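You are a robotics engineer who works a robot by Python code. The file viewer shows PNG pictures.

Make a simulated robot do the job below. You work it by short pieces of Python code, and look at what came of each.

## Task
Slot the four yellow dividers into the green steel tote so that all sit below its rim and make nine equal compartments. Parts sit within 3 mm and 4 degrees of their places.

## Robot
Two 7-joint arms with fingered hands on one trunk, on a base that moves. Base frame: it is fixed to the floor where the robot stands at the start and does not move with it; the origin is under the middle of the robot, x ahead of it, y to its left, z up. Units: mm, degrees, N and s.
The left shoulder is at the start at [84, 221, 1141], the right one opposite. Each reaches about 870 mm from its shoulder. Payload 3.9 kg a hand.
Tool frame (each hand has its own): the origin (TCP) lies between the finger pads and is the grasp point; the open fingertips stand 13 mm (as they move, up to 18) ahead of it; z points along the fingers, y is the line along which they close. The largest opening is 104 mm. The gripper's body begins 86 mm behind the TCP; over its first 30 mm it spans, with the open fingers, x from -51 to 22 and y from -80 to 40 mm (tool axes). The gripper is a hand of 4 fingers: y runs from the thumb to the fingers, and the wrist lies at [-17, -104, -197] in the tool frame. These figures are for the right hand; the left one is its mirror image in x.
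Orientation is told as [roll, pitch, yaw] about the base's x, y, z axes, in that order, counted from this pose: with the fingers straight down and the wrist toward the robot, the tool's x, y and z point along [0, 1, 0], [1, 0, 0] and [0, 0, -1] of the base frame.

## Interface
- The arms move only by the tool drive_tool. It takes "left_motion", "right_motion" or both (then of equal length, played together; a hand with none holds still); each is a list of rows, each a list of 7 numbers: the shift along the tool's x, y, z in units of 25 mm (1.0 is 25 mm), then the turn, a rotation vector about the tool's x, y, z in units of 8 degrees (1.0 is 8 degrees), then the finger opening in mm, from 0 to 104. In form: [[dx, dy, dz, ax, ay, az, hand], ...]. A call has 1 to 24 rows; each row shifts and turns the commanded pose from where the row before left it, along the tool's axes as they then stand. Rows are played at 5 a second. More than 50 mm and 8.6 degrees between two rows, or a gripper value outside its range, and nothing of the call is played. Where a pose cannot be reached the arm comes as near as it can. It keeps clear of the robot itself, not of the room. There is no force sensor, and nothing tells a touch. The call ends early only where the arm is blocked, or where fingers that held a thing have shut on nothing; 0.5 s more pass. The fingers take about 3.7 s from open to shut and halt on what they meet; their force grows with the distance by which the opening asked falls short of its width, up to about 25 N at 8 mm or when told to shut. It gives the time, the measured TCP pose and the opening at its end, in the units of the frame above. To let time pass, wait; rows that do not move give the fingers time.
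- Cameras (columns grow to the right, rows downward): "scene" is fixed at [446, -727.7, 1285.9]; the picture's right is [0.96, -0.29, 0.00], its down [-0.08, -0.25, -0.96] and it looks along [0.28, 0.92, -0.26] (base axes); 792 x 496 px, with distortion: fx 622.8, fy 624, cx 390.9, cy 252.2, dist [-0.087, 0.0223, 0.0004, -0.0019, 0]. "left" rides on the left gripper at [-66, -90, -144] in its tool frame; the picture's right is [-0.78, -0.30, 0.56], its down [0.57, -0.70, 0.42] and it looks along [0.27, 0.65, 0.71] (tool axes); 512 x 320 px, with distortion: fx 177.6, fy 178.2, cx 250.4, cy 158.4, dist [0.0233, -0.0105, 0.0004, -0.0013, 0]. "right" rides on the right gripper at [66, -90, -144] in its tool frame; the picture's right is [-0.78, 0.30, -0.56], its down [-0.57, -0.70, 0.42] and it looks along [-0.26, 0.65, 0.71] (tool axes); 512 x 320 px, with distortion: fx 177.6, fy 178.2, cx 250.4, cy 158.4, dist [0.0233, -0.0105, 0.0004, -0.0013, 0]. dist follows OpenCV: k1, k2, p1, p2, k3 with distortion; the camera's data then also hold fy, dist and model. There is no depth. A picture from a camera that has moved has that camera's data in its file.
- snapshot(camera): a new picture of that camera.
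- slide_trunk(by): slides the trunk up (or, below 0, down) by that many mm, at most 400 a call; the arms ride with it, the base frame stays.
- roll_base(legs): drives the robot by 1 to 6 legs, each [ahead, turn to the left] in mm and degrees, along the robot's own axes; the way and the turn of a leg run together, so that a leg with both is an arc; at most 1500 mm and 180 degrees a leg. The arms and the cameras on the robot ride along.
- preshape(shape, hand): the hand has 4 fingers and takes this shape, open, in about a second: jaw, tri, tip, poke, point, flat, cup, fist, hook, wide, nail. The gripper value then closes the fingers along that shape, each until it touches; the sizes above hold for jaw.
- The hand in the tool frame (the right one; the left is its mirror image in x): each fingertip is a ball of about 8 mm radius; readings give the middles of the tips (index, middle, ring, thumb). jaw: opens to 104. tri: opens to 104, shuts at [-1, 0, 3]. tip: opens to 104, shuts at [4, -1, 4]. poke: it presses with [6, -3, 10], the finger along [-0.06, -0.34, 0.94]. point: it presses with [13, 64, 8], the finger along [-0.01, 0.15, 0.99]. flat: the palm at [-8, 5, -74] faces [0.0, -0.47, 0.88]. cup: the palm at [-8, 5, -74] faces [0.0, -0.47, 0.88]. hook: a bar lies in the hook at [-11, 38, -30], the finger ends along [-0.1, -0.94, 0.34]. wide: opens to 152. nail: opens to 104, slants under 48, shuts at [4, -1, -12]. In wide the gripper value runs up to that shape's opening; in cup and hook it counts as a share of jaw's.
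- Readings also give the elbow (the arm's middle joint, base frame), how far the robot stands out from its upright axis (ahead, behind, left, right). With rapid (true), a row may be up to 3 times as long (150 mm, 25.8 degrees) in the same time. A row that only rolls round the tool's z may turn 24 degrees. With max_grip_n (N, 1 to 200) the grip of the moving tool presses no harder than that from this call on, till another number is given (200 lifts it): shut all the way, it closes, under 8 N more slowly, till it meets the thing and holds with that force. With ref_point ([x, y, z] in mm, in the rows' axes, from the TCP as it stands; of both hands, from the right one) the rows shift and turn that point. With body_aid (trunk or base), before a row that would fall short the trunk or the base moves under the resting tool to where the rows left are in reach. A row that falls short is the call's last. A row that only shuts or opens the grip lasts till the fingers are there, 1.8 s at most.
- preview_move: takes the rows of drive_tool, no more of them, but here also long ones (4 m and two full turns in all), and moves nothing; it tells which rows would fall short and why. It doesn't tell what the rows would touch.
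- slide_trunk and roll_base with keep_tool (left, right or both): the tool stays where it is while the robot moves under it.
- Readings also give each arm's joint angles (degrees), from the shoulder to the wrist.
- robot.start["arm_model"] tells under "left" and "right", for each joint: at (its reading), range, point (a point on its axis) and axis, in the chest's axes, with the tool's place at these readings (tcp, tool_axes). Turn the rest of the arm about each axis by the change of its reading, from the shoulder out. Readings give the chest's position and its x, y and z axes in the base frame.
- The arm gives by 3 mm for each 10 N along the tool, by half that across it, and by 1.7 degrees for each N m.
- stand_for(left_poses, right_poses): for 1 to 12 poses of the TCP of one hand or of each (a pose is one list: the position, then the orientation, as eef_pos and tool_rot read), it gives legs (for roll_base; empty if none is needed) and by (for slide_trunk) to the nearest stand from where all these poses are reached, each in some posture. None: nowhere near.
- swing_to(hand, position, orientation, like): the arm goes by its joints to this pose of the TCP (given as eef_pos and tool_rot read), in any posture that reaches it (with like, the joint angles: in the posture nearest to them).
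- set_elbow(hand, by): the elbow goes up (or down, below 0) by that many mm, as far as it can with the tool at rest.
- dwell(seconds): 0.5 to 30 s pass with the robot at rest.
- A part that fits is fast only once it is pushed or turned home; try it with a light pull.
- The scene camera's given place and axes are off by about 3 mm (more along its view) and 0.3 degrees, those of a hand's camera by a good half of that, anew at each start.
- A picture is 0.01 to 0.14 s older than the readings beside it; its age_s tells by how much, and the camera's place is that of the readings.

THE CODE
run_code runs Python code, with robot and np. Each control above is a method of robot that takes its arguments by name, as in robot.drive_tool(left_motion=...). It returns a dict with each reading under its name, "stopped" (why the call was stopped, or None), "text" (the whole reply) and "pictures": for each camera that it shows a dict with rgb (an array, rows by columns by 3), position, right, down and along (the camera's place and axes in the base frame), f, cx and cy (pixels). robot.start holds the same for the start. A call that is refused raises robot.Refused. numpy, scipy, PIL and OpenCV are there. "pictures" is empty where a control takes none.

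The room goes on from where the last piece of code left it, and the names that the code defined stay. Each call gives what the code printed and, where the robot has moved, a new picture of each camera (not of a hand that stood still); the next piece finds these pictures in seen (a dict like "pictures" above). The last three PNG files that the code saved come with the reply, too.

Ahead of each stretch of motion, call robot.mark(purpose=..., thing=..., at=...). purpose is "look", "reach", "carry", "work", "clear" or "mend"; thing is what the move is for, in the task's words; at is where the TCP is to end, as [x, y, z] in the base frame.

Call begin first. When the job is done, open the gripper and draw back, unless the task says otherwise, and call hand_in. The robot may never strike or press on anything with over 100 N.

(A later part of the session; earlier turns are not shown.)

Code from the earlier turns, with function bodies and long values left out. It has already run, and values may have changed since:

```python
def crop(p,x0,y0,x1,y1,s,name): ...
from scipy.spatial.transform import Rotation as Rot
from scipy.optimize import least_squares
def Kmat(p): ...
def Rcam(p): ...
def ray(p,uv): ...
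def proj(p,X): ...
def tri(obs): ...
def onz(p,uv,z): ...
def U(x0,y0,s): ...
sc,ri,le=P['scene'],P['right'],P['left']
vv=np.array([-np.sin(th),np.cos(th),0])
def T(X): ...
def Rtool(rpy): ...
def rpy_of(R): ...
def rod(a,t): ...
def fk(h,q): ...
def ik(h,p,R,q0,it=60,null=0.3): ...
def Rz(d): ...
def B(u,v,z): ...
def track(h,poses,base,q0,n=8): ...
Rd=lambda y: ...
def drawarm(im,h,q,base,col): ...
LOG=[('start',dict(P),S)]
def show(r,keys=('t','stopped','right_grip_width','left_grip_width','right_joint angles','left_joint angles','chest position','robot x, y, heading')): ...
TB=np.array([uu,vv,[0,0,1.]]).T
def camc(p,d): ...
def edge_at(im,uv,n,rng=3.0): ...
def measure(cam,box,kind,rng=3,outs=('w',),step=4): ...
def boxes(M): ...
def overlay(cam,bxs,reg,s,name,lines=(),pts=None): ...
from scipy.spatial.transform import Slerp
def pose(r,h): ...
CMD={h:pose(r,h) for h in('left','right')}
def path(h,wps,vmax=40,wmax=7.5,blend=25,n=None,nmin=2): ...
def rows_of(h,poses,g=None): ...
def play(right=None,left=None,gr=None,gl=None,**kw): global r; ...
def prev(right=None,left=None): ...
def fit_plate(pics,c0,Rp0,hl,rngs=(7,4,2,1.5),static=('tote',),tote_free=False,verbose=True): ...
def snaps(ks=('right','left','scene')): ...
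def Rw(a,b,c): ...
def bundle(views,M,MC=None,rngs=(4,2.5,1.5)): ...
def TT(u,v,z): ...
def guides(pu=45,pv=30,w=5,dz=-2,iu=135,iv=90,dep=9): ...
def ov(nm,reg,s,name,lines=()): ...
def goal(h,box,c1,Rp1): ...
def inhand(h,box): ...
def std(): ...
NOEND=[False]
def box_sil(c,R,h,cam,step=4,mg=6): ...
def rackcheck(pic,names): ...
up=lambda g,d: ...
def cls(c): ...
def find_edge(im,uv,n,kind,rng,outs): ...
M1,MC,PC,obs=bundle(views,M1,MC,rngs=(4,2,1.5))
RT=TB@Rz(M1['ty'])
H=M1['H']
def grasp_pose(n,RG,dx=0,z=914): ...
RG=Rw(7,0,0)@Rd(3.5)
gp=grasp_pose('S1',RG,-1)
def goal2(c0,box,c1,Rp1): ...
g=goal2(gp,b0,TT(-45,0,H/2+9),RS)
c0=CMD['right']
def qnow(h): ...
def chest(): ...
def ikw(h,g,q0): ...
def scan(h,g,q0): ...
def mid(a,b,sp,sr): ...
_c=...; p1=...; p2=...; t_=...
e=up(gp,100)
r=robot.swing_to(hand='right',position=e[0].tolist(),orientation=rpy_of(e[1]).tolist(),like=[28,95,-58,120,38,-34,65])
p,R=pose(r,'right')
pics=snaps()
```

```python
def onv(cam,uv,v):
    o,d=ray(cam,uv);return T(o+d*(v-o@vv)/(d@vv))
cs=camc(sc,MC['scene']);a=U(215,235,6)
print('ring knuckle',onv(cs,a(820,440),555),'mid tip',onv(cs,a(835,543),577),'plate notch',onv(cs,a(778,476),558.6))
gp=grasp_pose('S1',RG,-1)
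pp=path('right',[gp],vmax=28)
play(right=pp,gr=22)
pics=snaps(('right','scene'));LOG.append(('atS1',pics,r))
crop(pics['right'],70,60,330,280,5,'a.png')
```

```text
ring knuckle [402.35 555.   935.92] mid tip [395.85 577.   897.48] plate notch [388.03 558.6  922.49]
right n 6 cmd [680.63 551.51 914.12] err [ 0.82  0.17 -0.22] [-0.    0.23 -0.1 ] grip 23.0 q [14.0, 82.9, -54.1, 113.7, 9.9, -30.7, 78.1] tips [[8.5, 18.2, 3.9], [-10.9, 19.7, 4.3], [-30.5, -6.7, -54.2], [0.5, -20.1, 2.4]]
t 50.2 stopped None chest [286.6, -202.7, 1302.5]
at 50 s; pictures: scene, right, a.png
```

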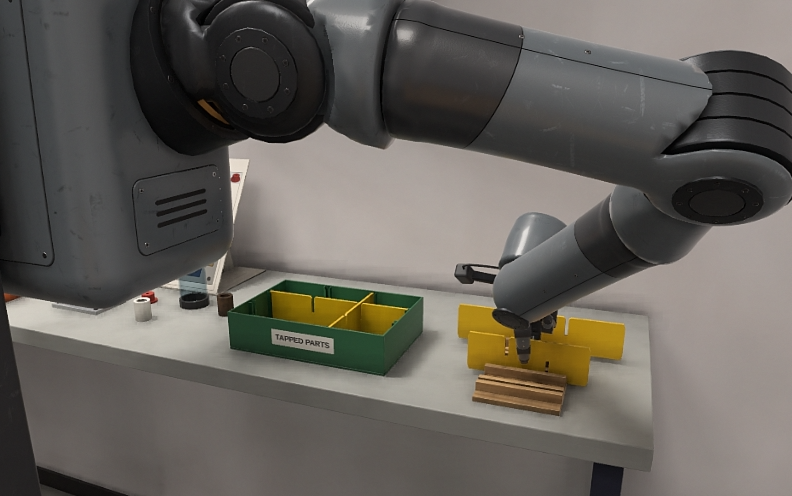

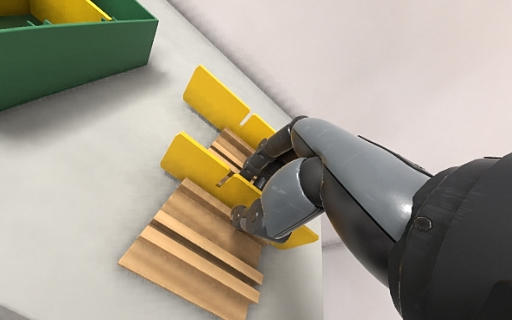

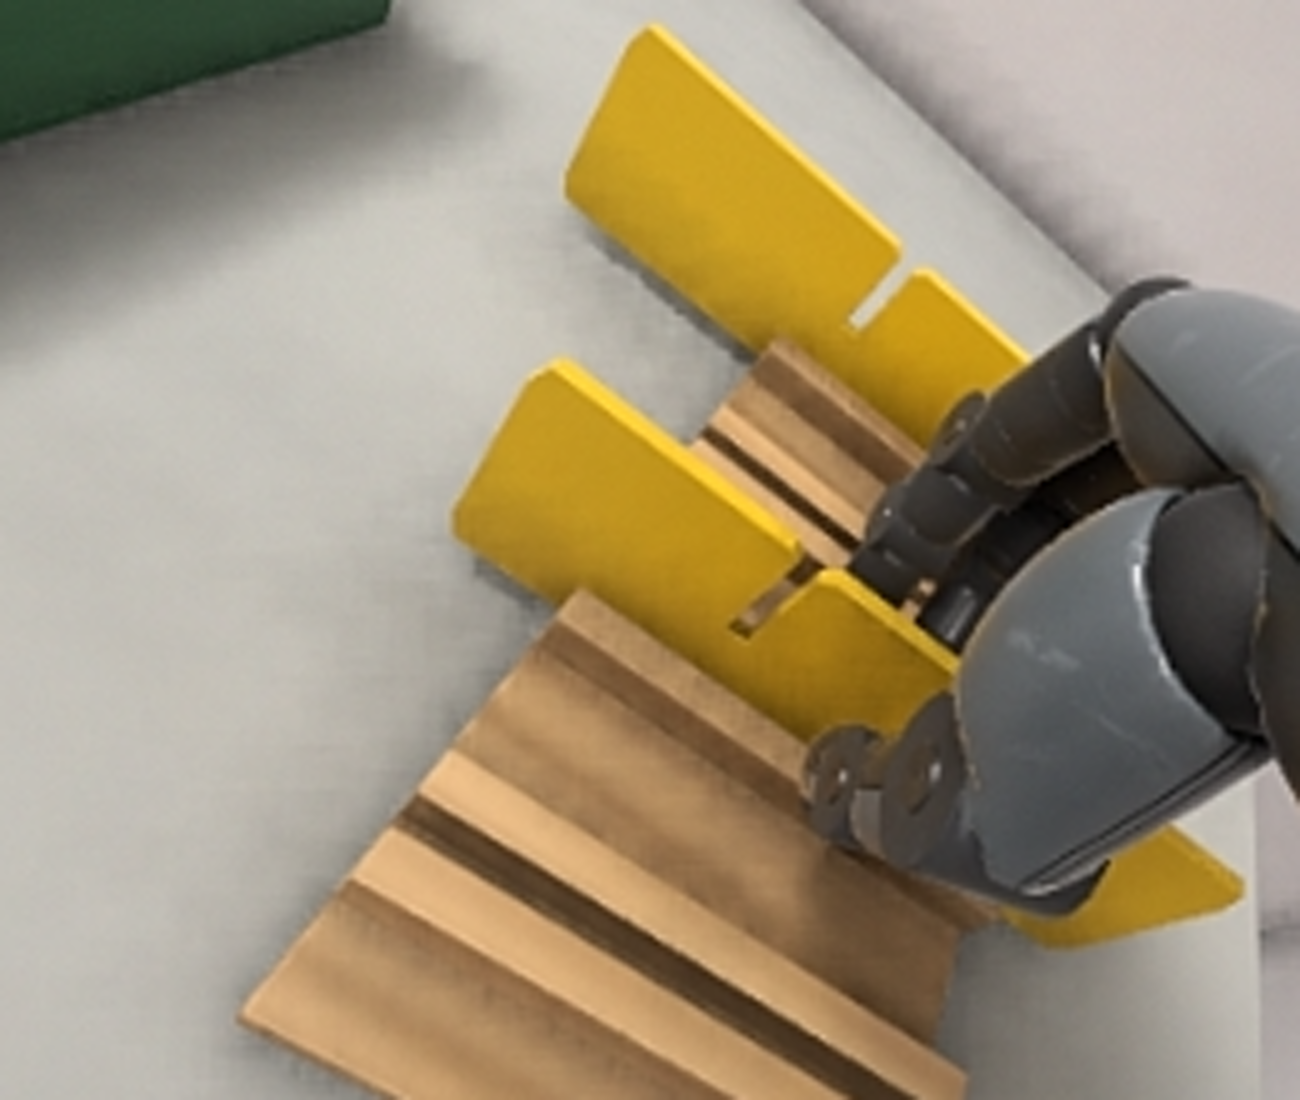

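```python
c0=CMD['right'];b0=(c0[0]+c0[1]@np.array([-2.7,-3.9,17]),TB,None)
RS=RT@Rz(90);cg=TT(-45,0,H/2+9)
g=goal('right',b0,cg,RS)
pp=path('right',[up(c0,86),up(g,22),g],vmax=32,wmax=6.8,blend=16)
print([T(p).round().tolist() for p,R in pp]);t_=prev(right=pp+[up(g,-72)]);assert 'every row is in reach' in t_['text']
play(right=[c0],gr=[0])
robot.mark(purpose='carry',thing='second short yellow divider',at=up(g,-72)[0].tolist())
play(right=pp)
pics=snaps();LOG.append(('overS1',pics,r))
bx,cams,obs=fit_plate(pics,cg,RS,M1['sL'],rngs=(6,4,2,1.5));print('goal',T(cg));print(inhand('right',bx['P']))
ov('right',(0,50,370,320),4,'a.png',guides());ov('left',(300,0,512,245),5,'b.png',guides());ov('scene',(215,235,435,390),6,'c.png',guides())
```

```text
[[681.0, 552.0, 925.0], [681.0, 552.0, 947.0], [681.0, 552.0, 978.0], [672.0, 552.0, 999.0], [644.0, 555.0, 1000.0], [616.0, 557.0, 1000.0], [588.0, 560.0, 1000.0], [560.0, 562.0, 1000.0], [532.0, 565.0, 1001.0], [504.0, 567.0, 1001.0], [475.0, 570.0, 1001.0], [447.0, 572.0, 1001.0], [419.0, 575.0, 1001.0], [391.0, 577.0, 1001.0], [363.0, 580.0, 1001.0], [335.0, 582.0, 1001.0], [307.0, 585.0, 1001.0], [297.0, 586.0, 989.0], [297.0, 586.0, 979.0]]
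every row is in reach
right fingertips at the last pose, as now bent (base frame): [[575.0, 280.0, 905.0], [586.0, 296.0, 906.0], [624.0, 293.0, 960.0], [612.0, 265.0, 903.0]]
right n 1 cmd [680.63 551.51 914.12] err [-0.06  0.63  0.18] [ 0.1   0.23 -0.1 ] grip 0.0 q [14.1, 82.8, -54.1, 113.6, 9.9, -30.7, 78.1] tips [[7.7, 7.5, 3.8], [-11.5, 5.8, 3.4], [-30.4, -6.7, -59.7], [-1.9, -7.6, 1.8]]
t 51.9 stopped None chest [286.5, -202.7, 1302.5]
right n 19 cmd [296.72 585.56 979.19] err [-1.68 -0.74 -0.29] [ 0.17 -0.08  0.06] grip 0.0 q [65.5, 38.0, -69.8, 86.2, 104.7, -48.8, -46.4] tips [[7.7, 7.5, 3.8], [-11.5, 5.8, 3.4], [-30.3, -5.0, -64.3], [0.1, -8.2, 2.6]]
t 56.1 stopped None chest [287.0, -201.4, 1306.1]
n {'right': 108, 'left': 89, 'scene': 66} rms 0.34 tote [0. 0. 0.] bias 0.15 cam [ 0.14  0.56  0.78  0.02  0.04  0.03  1.83 -0.73  0.77  0.02  0.06  0.02 -0.    0.01 -0.   -0.   -0.   -0.  ]
centre [295.69 588.84 961.86] rot(uvz) [0.9  0.99 0.46] sd [0.2  0.24 0.19 0.13 0.11 0.08]
 end -1 -z [296.02 501.02 931.36] +z [297.03 500.1  989.58]
 end 1 -z [294.36 677.58 934.15] +z [295.36 676.67 992.37]
goal [298.34 588.5  961.86]
(array([-3.21, -1.3 , 17.32]), array([[-1.  , -0.05,  0.01],
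       [-0.05,  0.99,  0.11],
       [-0.01,  0.1 , -0.99]]))
at 56 s; pictures: scene, right, a.png, b.png, c.png
```

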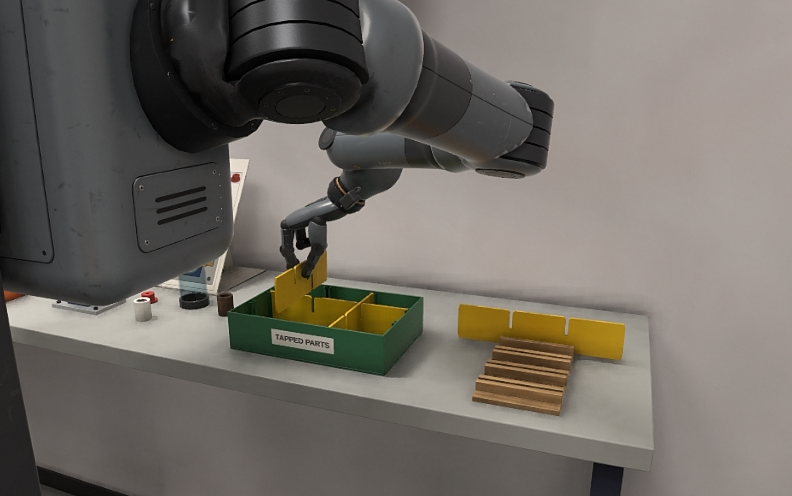

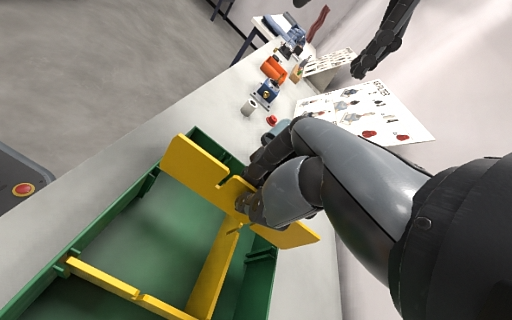

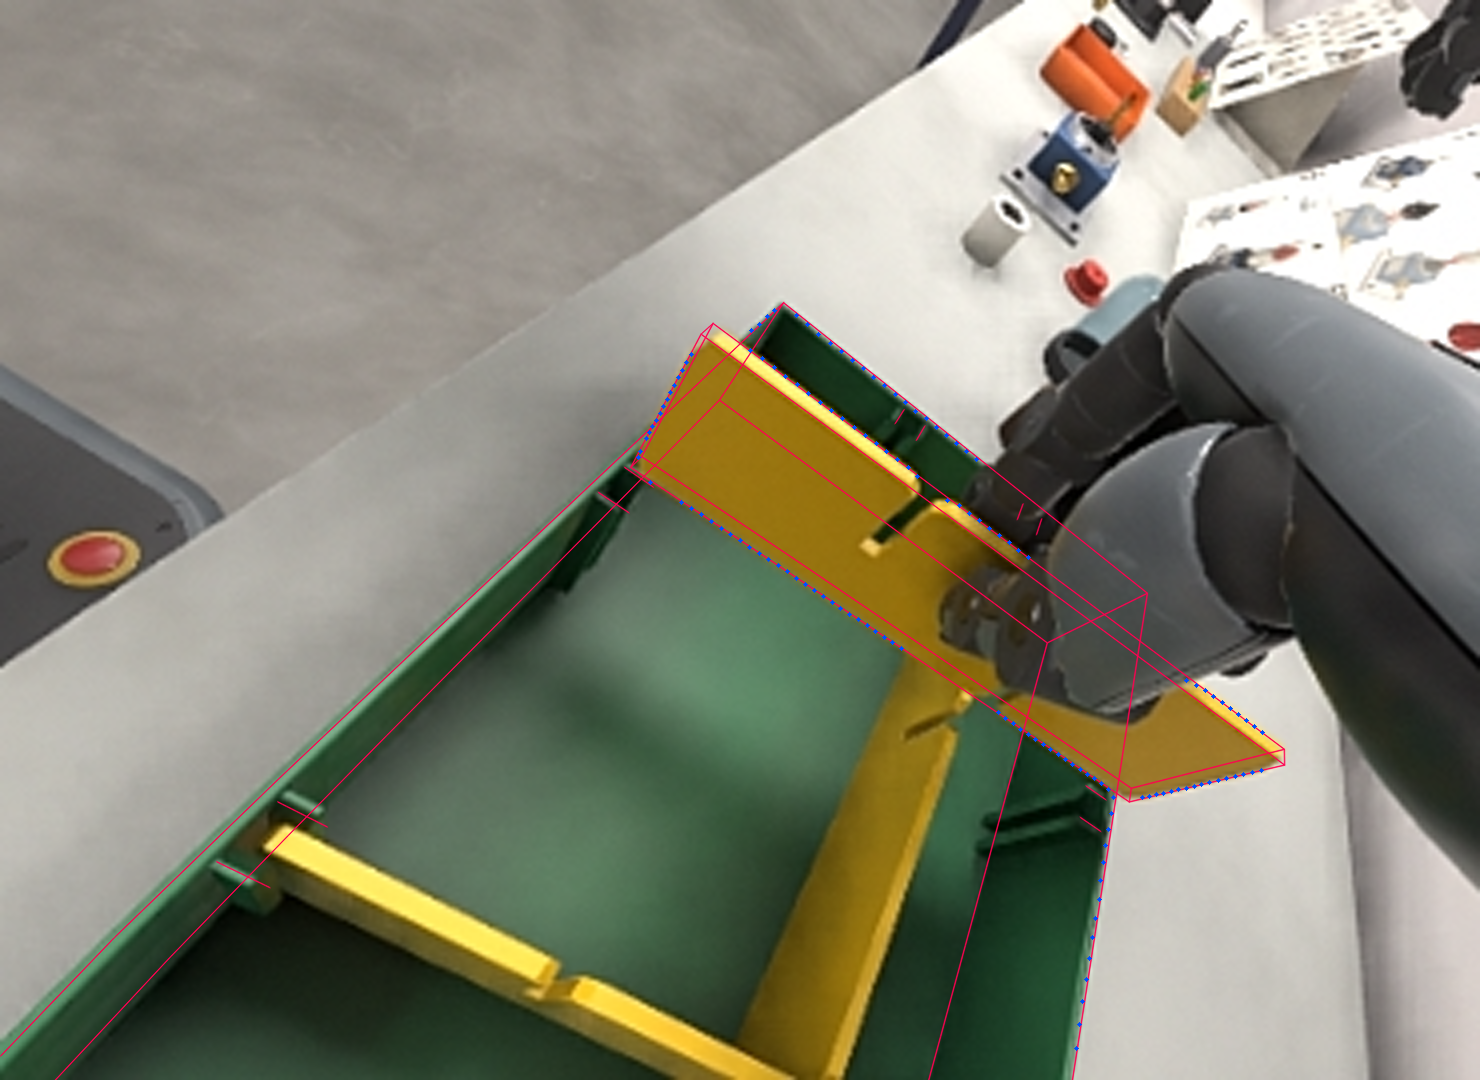

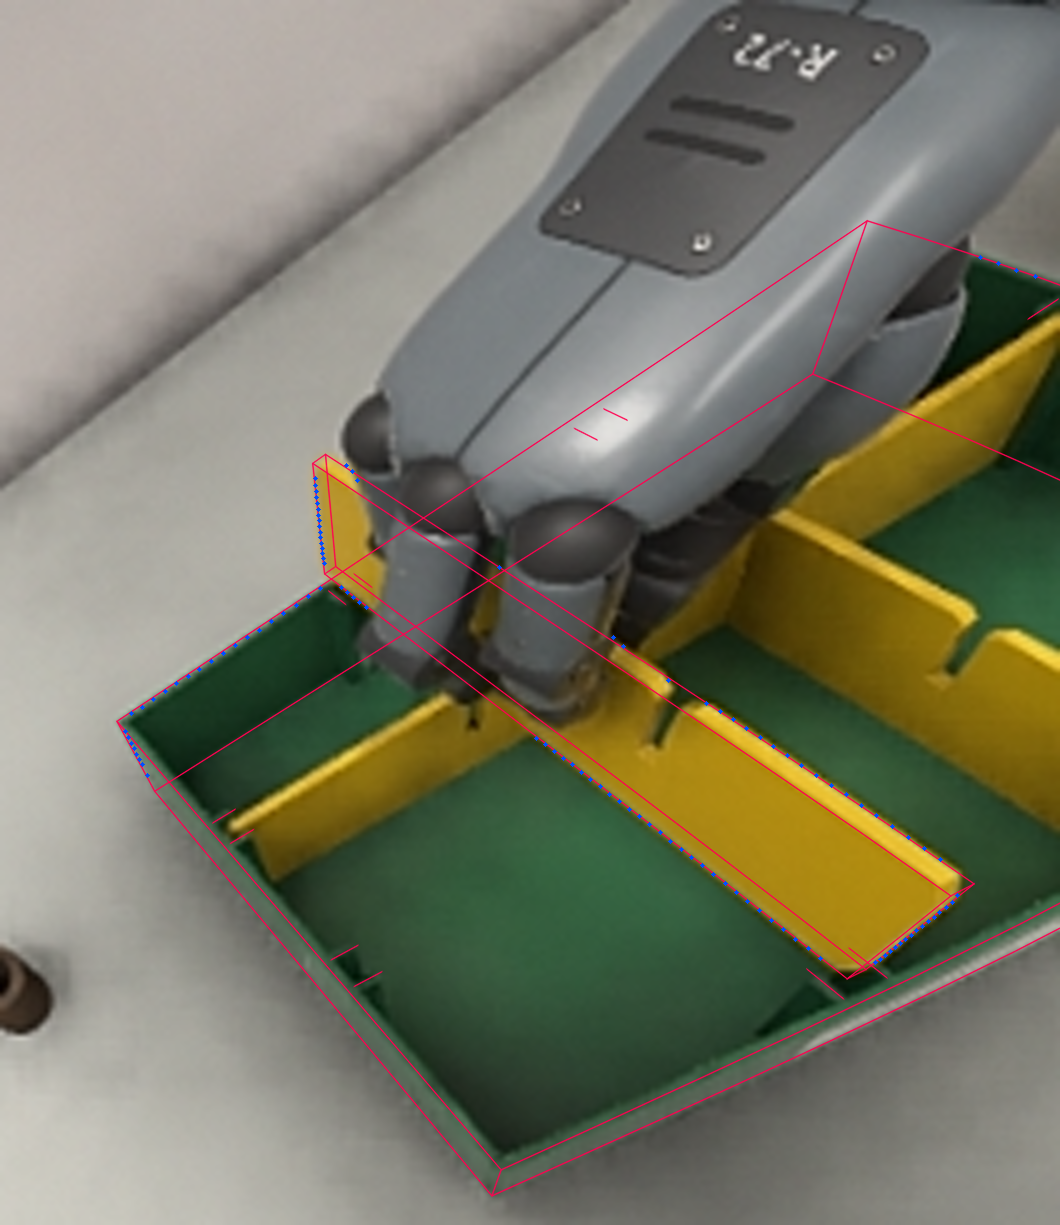

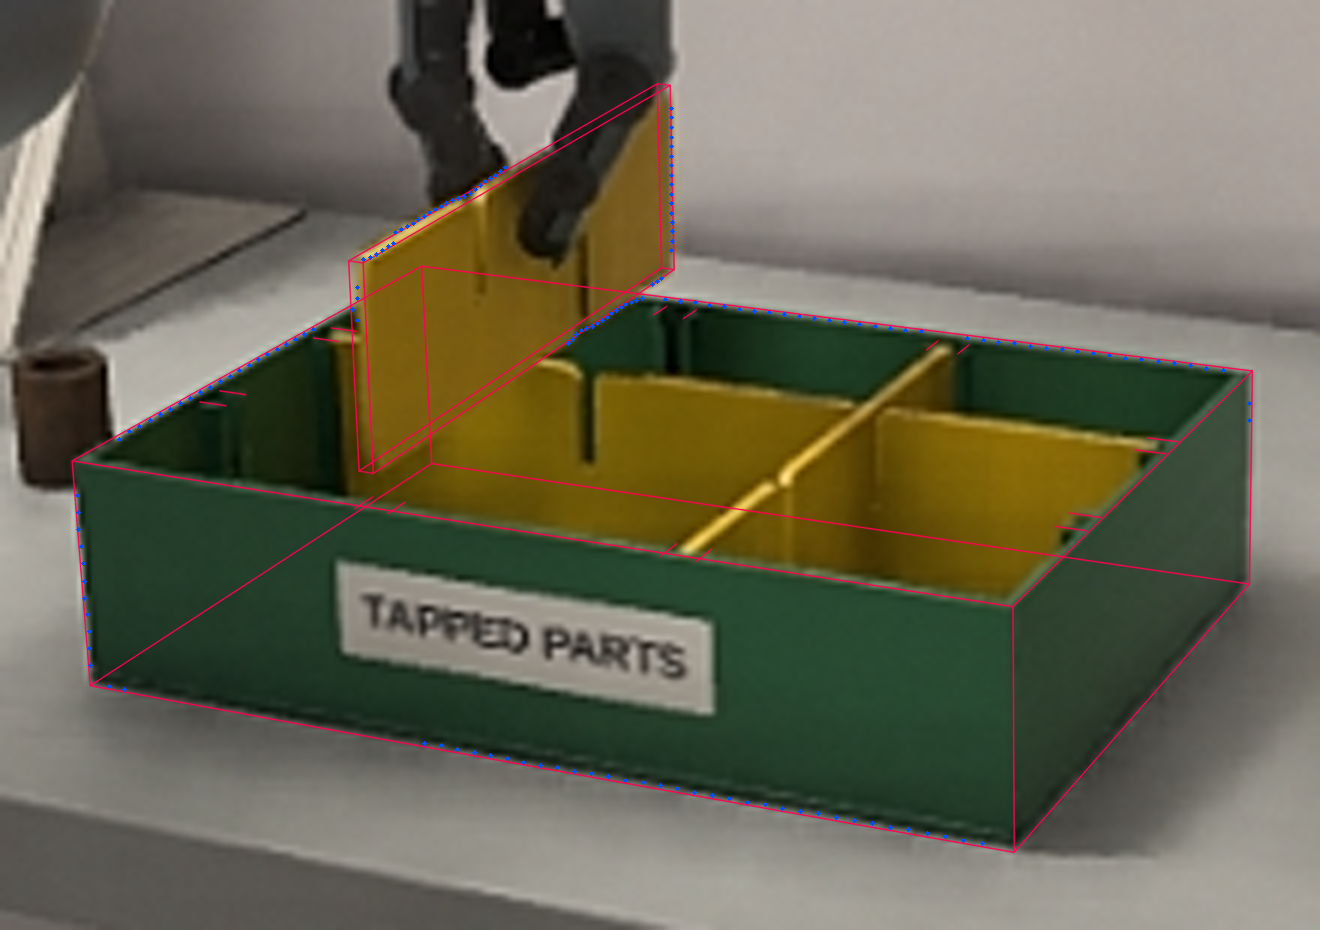

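```python
gs=[goal('right',bx['P'],TT(-44.8,0,H/2+z),RS) for z in (6,3,0,-3,-6)]
play(right=gs)
cg=TT(-44.8,0,H/2-6)
pics=snaps();LOG.append(('inS1',pics,r))
bx,cams,obs=fit_plate(pics,cg,RS,M1['sL'],rngs=(3,2,1.5));print('goal',T(cg));print(inhand('right',bx['P']))
crop(pics['right'],120,110,330,280,7,'a.png');crop(pics['left'],330,70,512,225,7,'b.png');crop(pics['scene'],240,235,360,335,10,'c.png')
```

```text
right n 5 cmd [299.25 585.49 964.25] err [-0.58 -0.09 -0.75] [ 0.04 -0.15 -0.15] grip 0.0 q [64.8, 36.8, -70.3, 84.3, 104.4, -49.2, -46.7] tips [[7.7, 7.5, 3.8], [-11.5, 5.8, 3.4], [-30.3, -5.0, -64.3], [0.1, -8.2, 2.6]]
t 57.6 stopped None chest [286.7, -201.0, 1306.1]
n {'right': 105, 'left': 93, 'scene': 55} rms 0.39 tote [-0.  0.  0.] bias 0.12 cam [ 0.82  0.89 -0.14 -0.04  0.05  0.02  1.72 -0.62  1.06  0.02  0.06  0.01 -0.    0.01 -0.   -0.   -0.   -0.  ]
centre [298.57 588.44 946.6 ] rot(uvz) [-0.24  0.03 -0.02] sd [0.18 0.24 0.2  0.14 0.11 0.08]
 end -1 -z [298.66 500.03 917.85] +z [298.7  500.27 976.09]
 end 1 -z [298.44 676.62 917.12] +z [298.47 676.86 975.36]
goal [298.54 588.5  946.86]
(array([-3.15, -1.35, 17.57]), array([[-1.  , -0.05,  0.01],
       [-0.05,  0.99,  0.1 ],
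       [-0.01,  0.1 , -0.99]]))
at 58 s; pictures: scene, right, a.png, b.png, c.png
```

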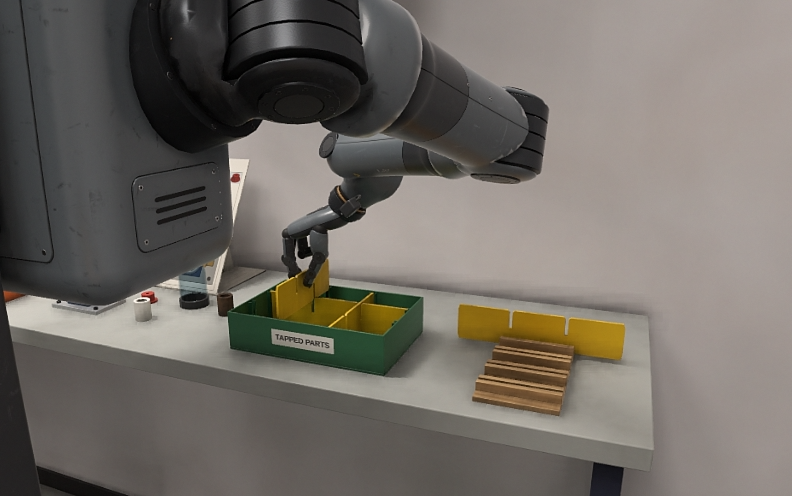

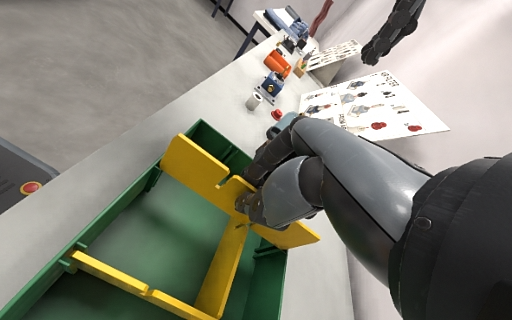

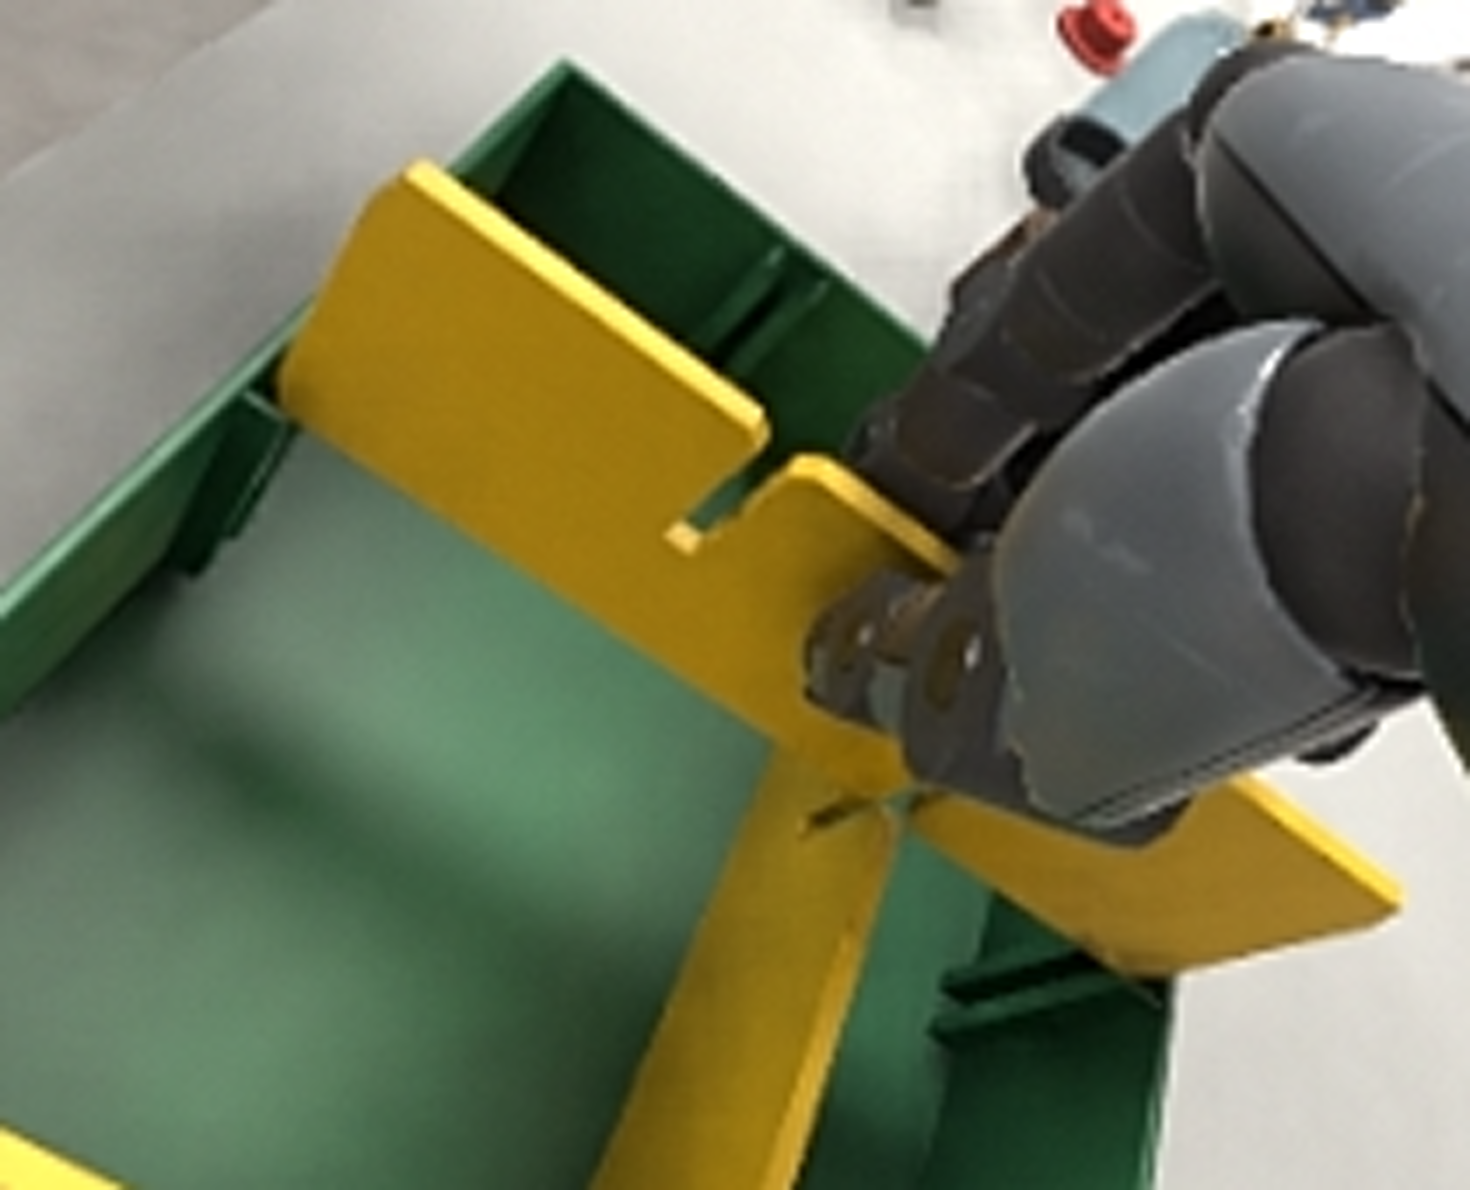

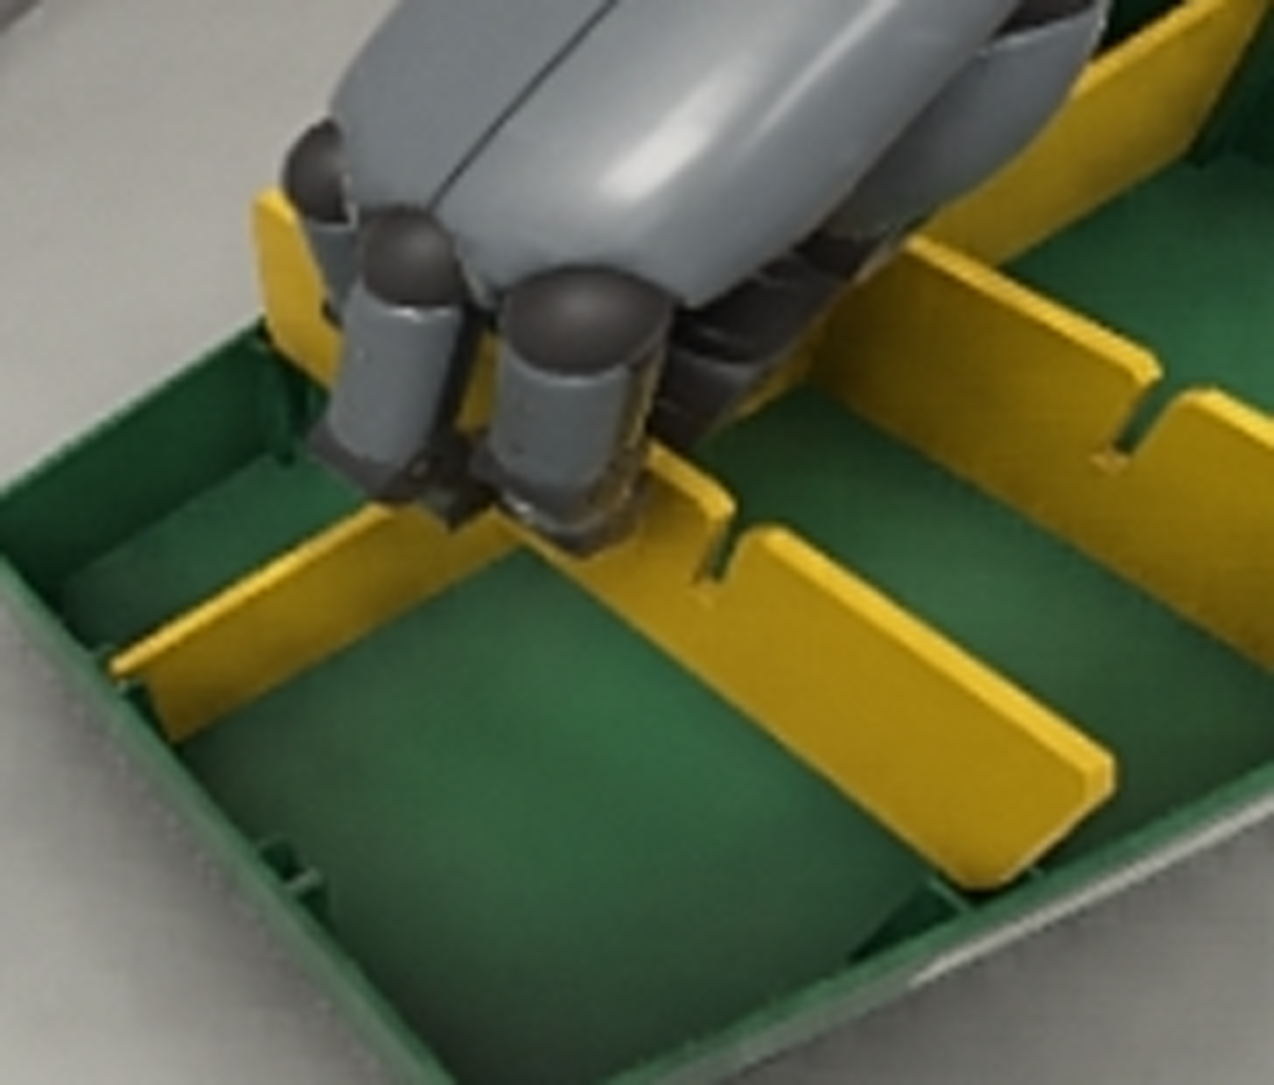

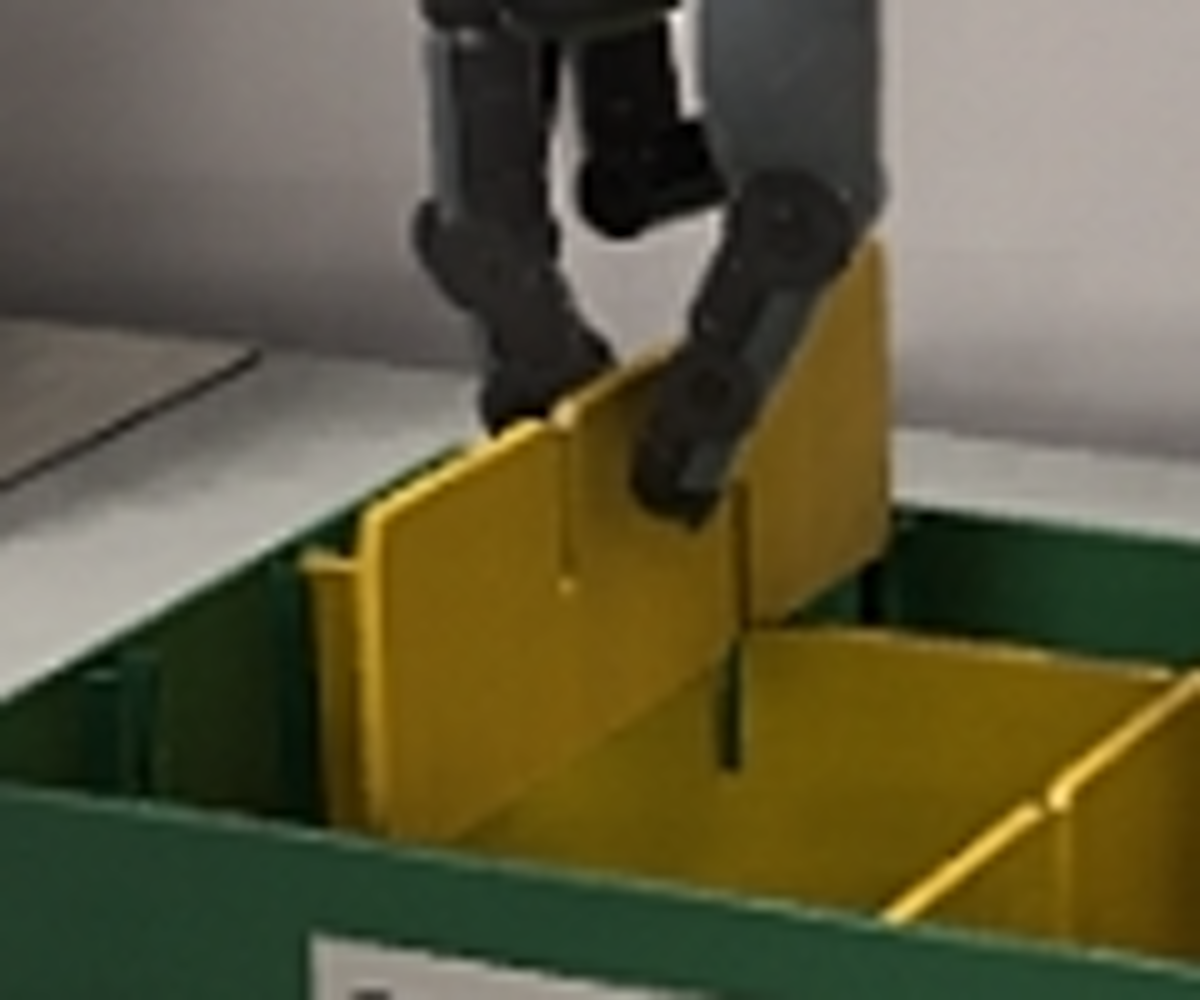

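```python
gs=[goal('right',bx['P'],TT(-44.8,0,H/2+z),RS) for z in (-9,-14,-22,-32,-42,-51,-58,-62.5)]
rel=Rcam(cams['right'])@(bx['P'][0]-cams['right']['position'])
play(right=gs)
cg=TT(-44.8,0,H/2-61)
pics=snaps();LOG.append(('downS1',pics,r))
NOEND[0]=True
bx,cams,obs=fit_plate(pics,cg,RS,M1['sL'],rngs=(2,1.5),tote_free=True);print('goal',T(cg))
NOEND[0]=False
print('rigid',T(cams['right']['position']+Rcam(cams['right']).T@rel))
crop(pics['right'],100,70,330,280,6,'a.png');crop(pics['left'],330,70,512,225,7,'b.png');crop(pics['scene'],215,235,435,390,6,'c.png')
```

```text
right n 8 cmd [299.21 585.47 907.99] err [-0.91  1.04  0.41] [-0.1  -0.11 -0.28] grip 0.0 q [61.5, 32.2, -72.1, 77.2, 104.4, -46.8, -52.7] tips [[7.0, 6.0, 3.9], [-11.5, 5.8, 3.4], [-30.3, -5.0, -64.3], [0.1, -8.2, 2.6]]
t 59.5 stopped None chest [286.5, -201.3, 1306.2]
n {'right': 45, 'left': 49, 'scene': 11} rms 0.32 tote [-0.08  0.16  0.11] bias -0.05 cam [ 0.2   0.78  1.24  0.06  0.    0.02  0.37 -0.11 -1.22  0.02  0.09  0.02 -0.   -0.   -0.    0.   -0.    0.  ]
centre [298.8  588.47 893.17] rot(uvz) [ 0.18 -0.1  -0.04] sd [ 0.38 20.    0.45  0.21  0.16  0.16]
 end -1 -z [298.93 500.27 863.78] +z [298.83 500.09 922.01]
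 end 1 -z [298.77 676.86 864.32] +z [298.67 676.68 922.56]
goal [298.54 588.5  891.86]
rigid [297.44 589.64 891.41]
at 59 s; pictures: scene, right, a.png, b.png, c.png
```

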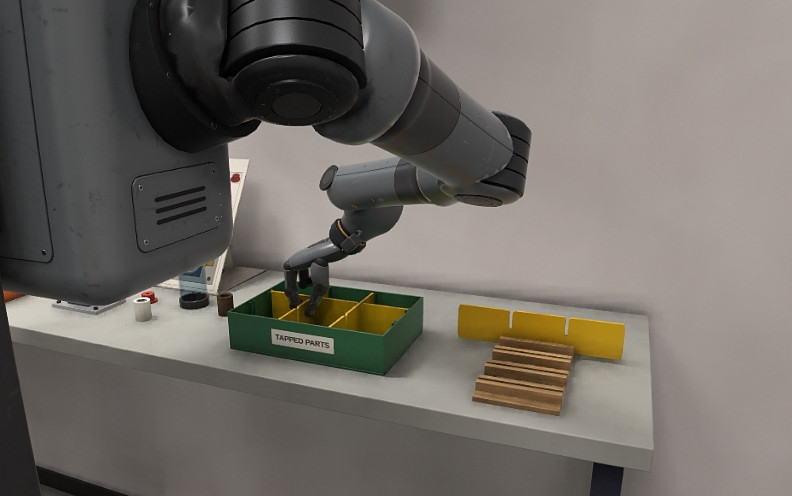

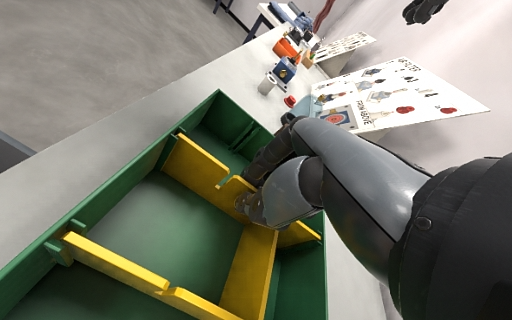

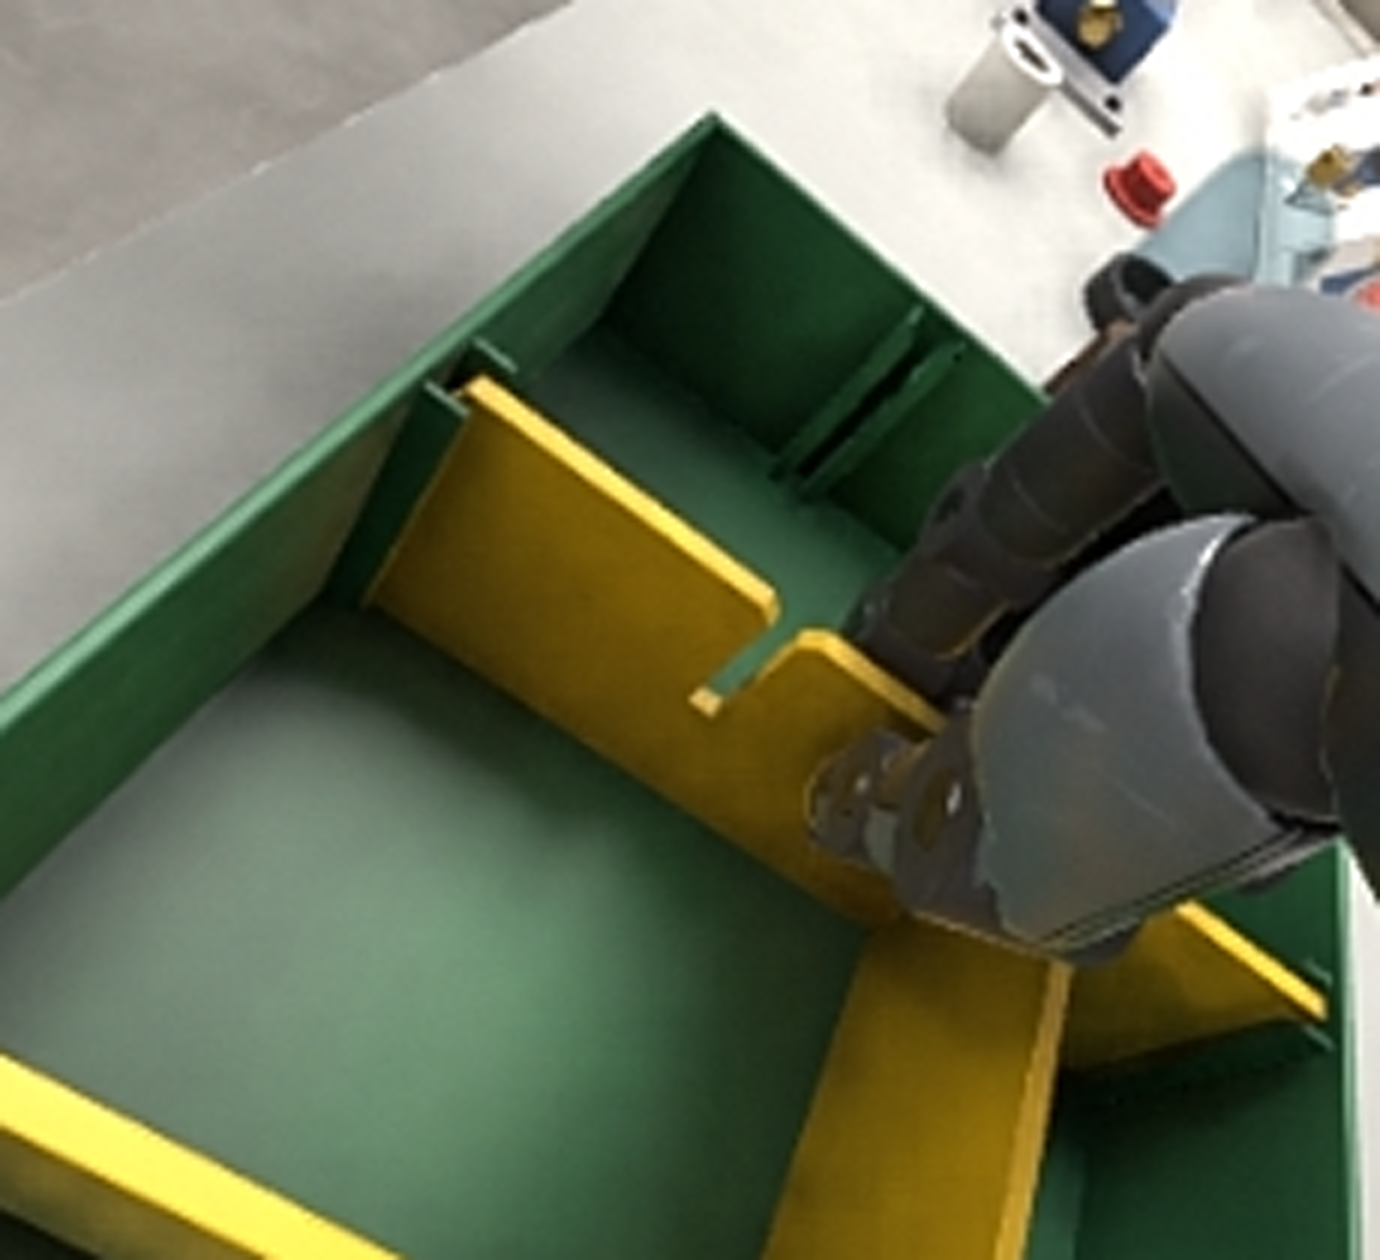

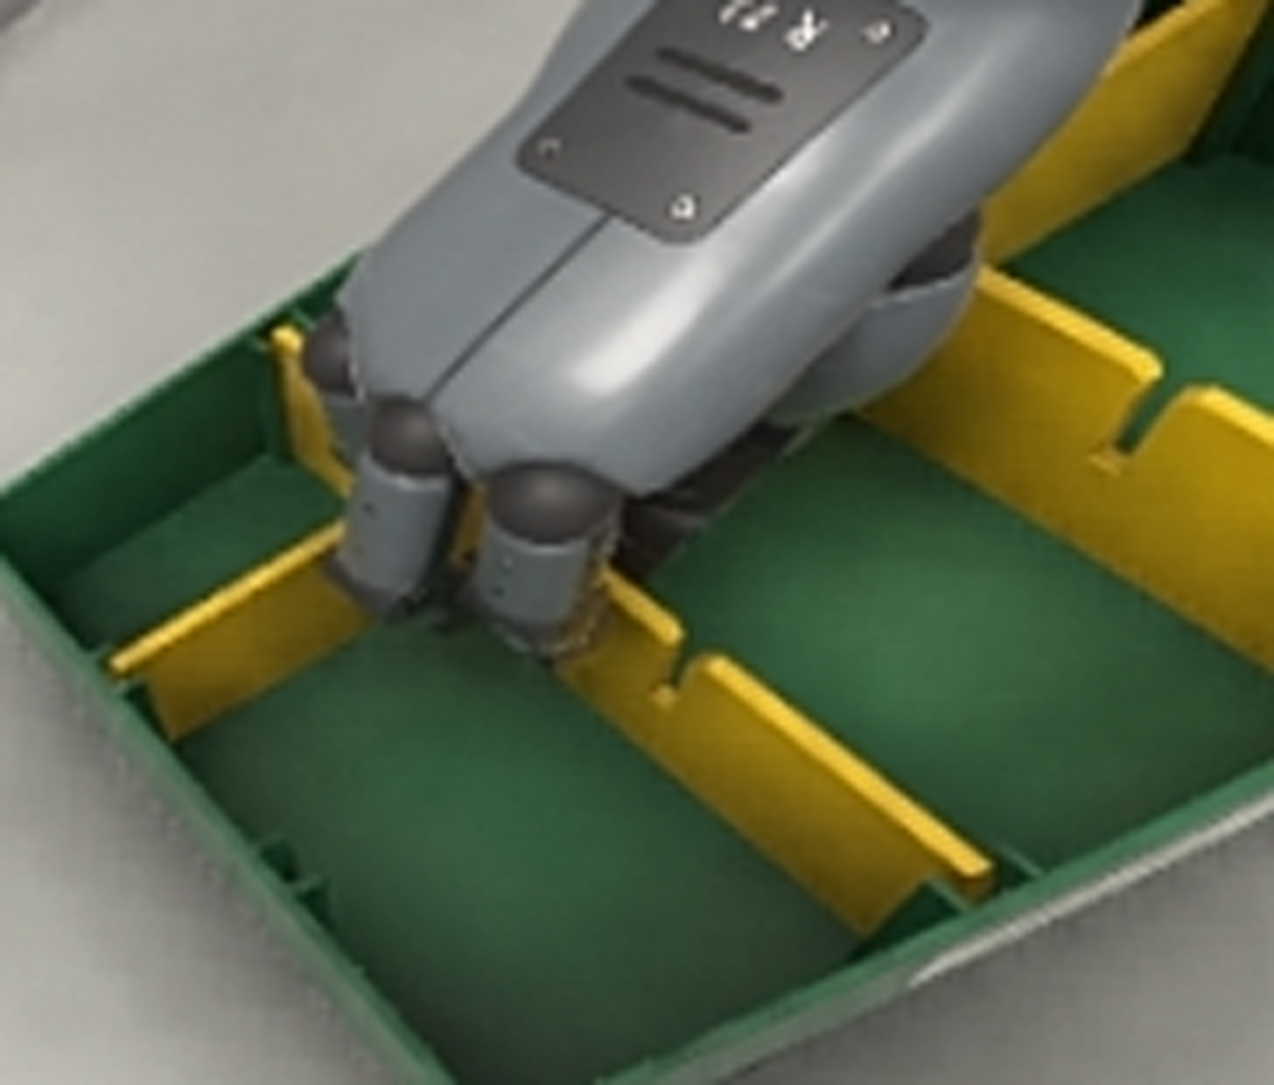

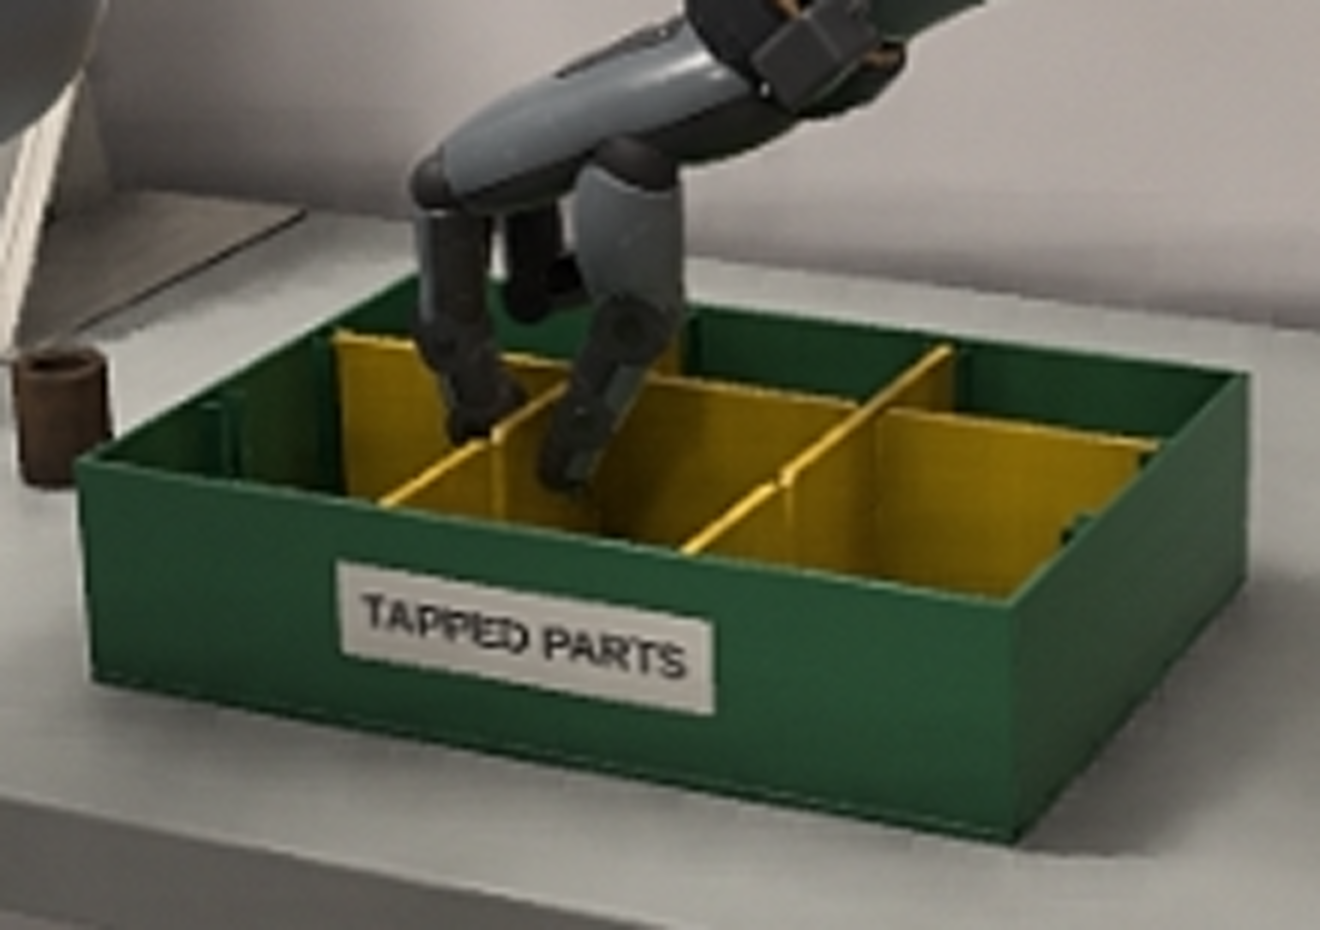

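```python
RG=Rw(6.5,0,0)@Rd(3.2);LGR=Rw(6.5,0,0)@Rd(-3.2)
gp=grasp_pose('L1',RG,1,z=915.5)
c0=CMD['right']
pp=path('right',[up(c0,78),up(gp,70),up(gp,24)],vmax=38,wmax=7.2,blend=25)+[up(gp,13),up(gp,4),gp]
print([T(p).round().tolist() for p,R in pp]);t_=prev(right=pp);assert 'every row is in reach' in t_['text']
robot.mark(purpose='clear',thing='second short yellow divider',at=up(c0,60)[0].tolist())
play(right=[c0],gr=[22])
assert r['right_grip_width']>15
robot.mark(purpose='reach',thing='second long yellow divider',at=gp[0].tolist())
play(right=pp,gr=22)
pics=snaps();LOG.append(('atL1',pics,r))
crop(pics['right'],70,60,370,300,4,'a.png');crop(pics['left'],300,0,512,245,5,'b.png');crop(pics['scene'],215,235,435,390,6,'c.png')
```

```text
[[299.0, 585.0, 921.0], [299.0, 585.0, 948.0], [304.0, 586.0, 979.0], [328.0, 591.0, 986.0], [358.0, 597.0, 986.0], [388.0, 603.0, 986.0], [418.0, 609.0, 986.0], [448.0, 615.0, 986.0], [478.0, 621.0, 986.0], [508.0, 627.0, 986.0], [538.0, 632.0, 986.0], [568.0, 638.0, 986.0], [598.0, 644.0, 986.0], [628.0, 650.0, 986.0], [658.0, 656.0, 986.0], [680.0, 660.0, 976.0], [683.0, 661.0, 953.0], [683.0, 661.0, 940.0], [683.0, 661.0, 929.0], [683.0, 661.0, 920.0], [683.0, 661.0, 916.0]]
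every row is in reach
right fingertips at the last pose, as now bent (base frame): [[943.0, 106.0, 912.0], [958.0, 95.0, 913.0], [962.0, 69.0, 979.0], [941.0, 90.0, 913.0]]
right n 1 cmd [299.21 585.47 907.99] err [ 1.07 -0.83  0.31] [-0.2  -0.12 -0.27] grip 21.8 q [61.5, 32.2, -72.1, 77.1, 104.4, -46.8, -52.7] tips [[8.0, 19.2, 4.7], [-11.5, 18.9, 3.7], [-30.3, -6.6, -53.4], [-1.1, -20.2, 3.1]]
t 61.1 stopped None chest [286.6, -201.1, 1306.2]
right n 21 cmd [682.53 660.94 915.61] err [-0.63  0.68 -0.21] [-0.08 -0.24  0.25] grip 21.8 q [35.4, 69.6, -63.8, 93.8, 29.6, -31.1, 60.8] tips [[8.0, 19.2, 4.7], [-11.5, 18.9, 3.7], [-30.3, -6.6, -53.4], [-1.1, -20.2, 3.1]]
t 65.6 stopped None chest [286.8, -201.2, 1306.3]
at 66 s; pictures: scene, right, a.png, b.png, c.png
```

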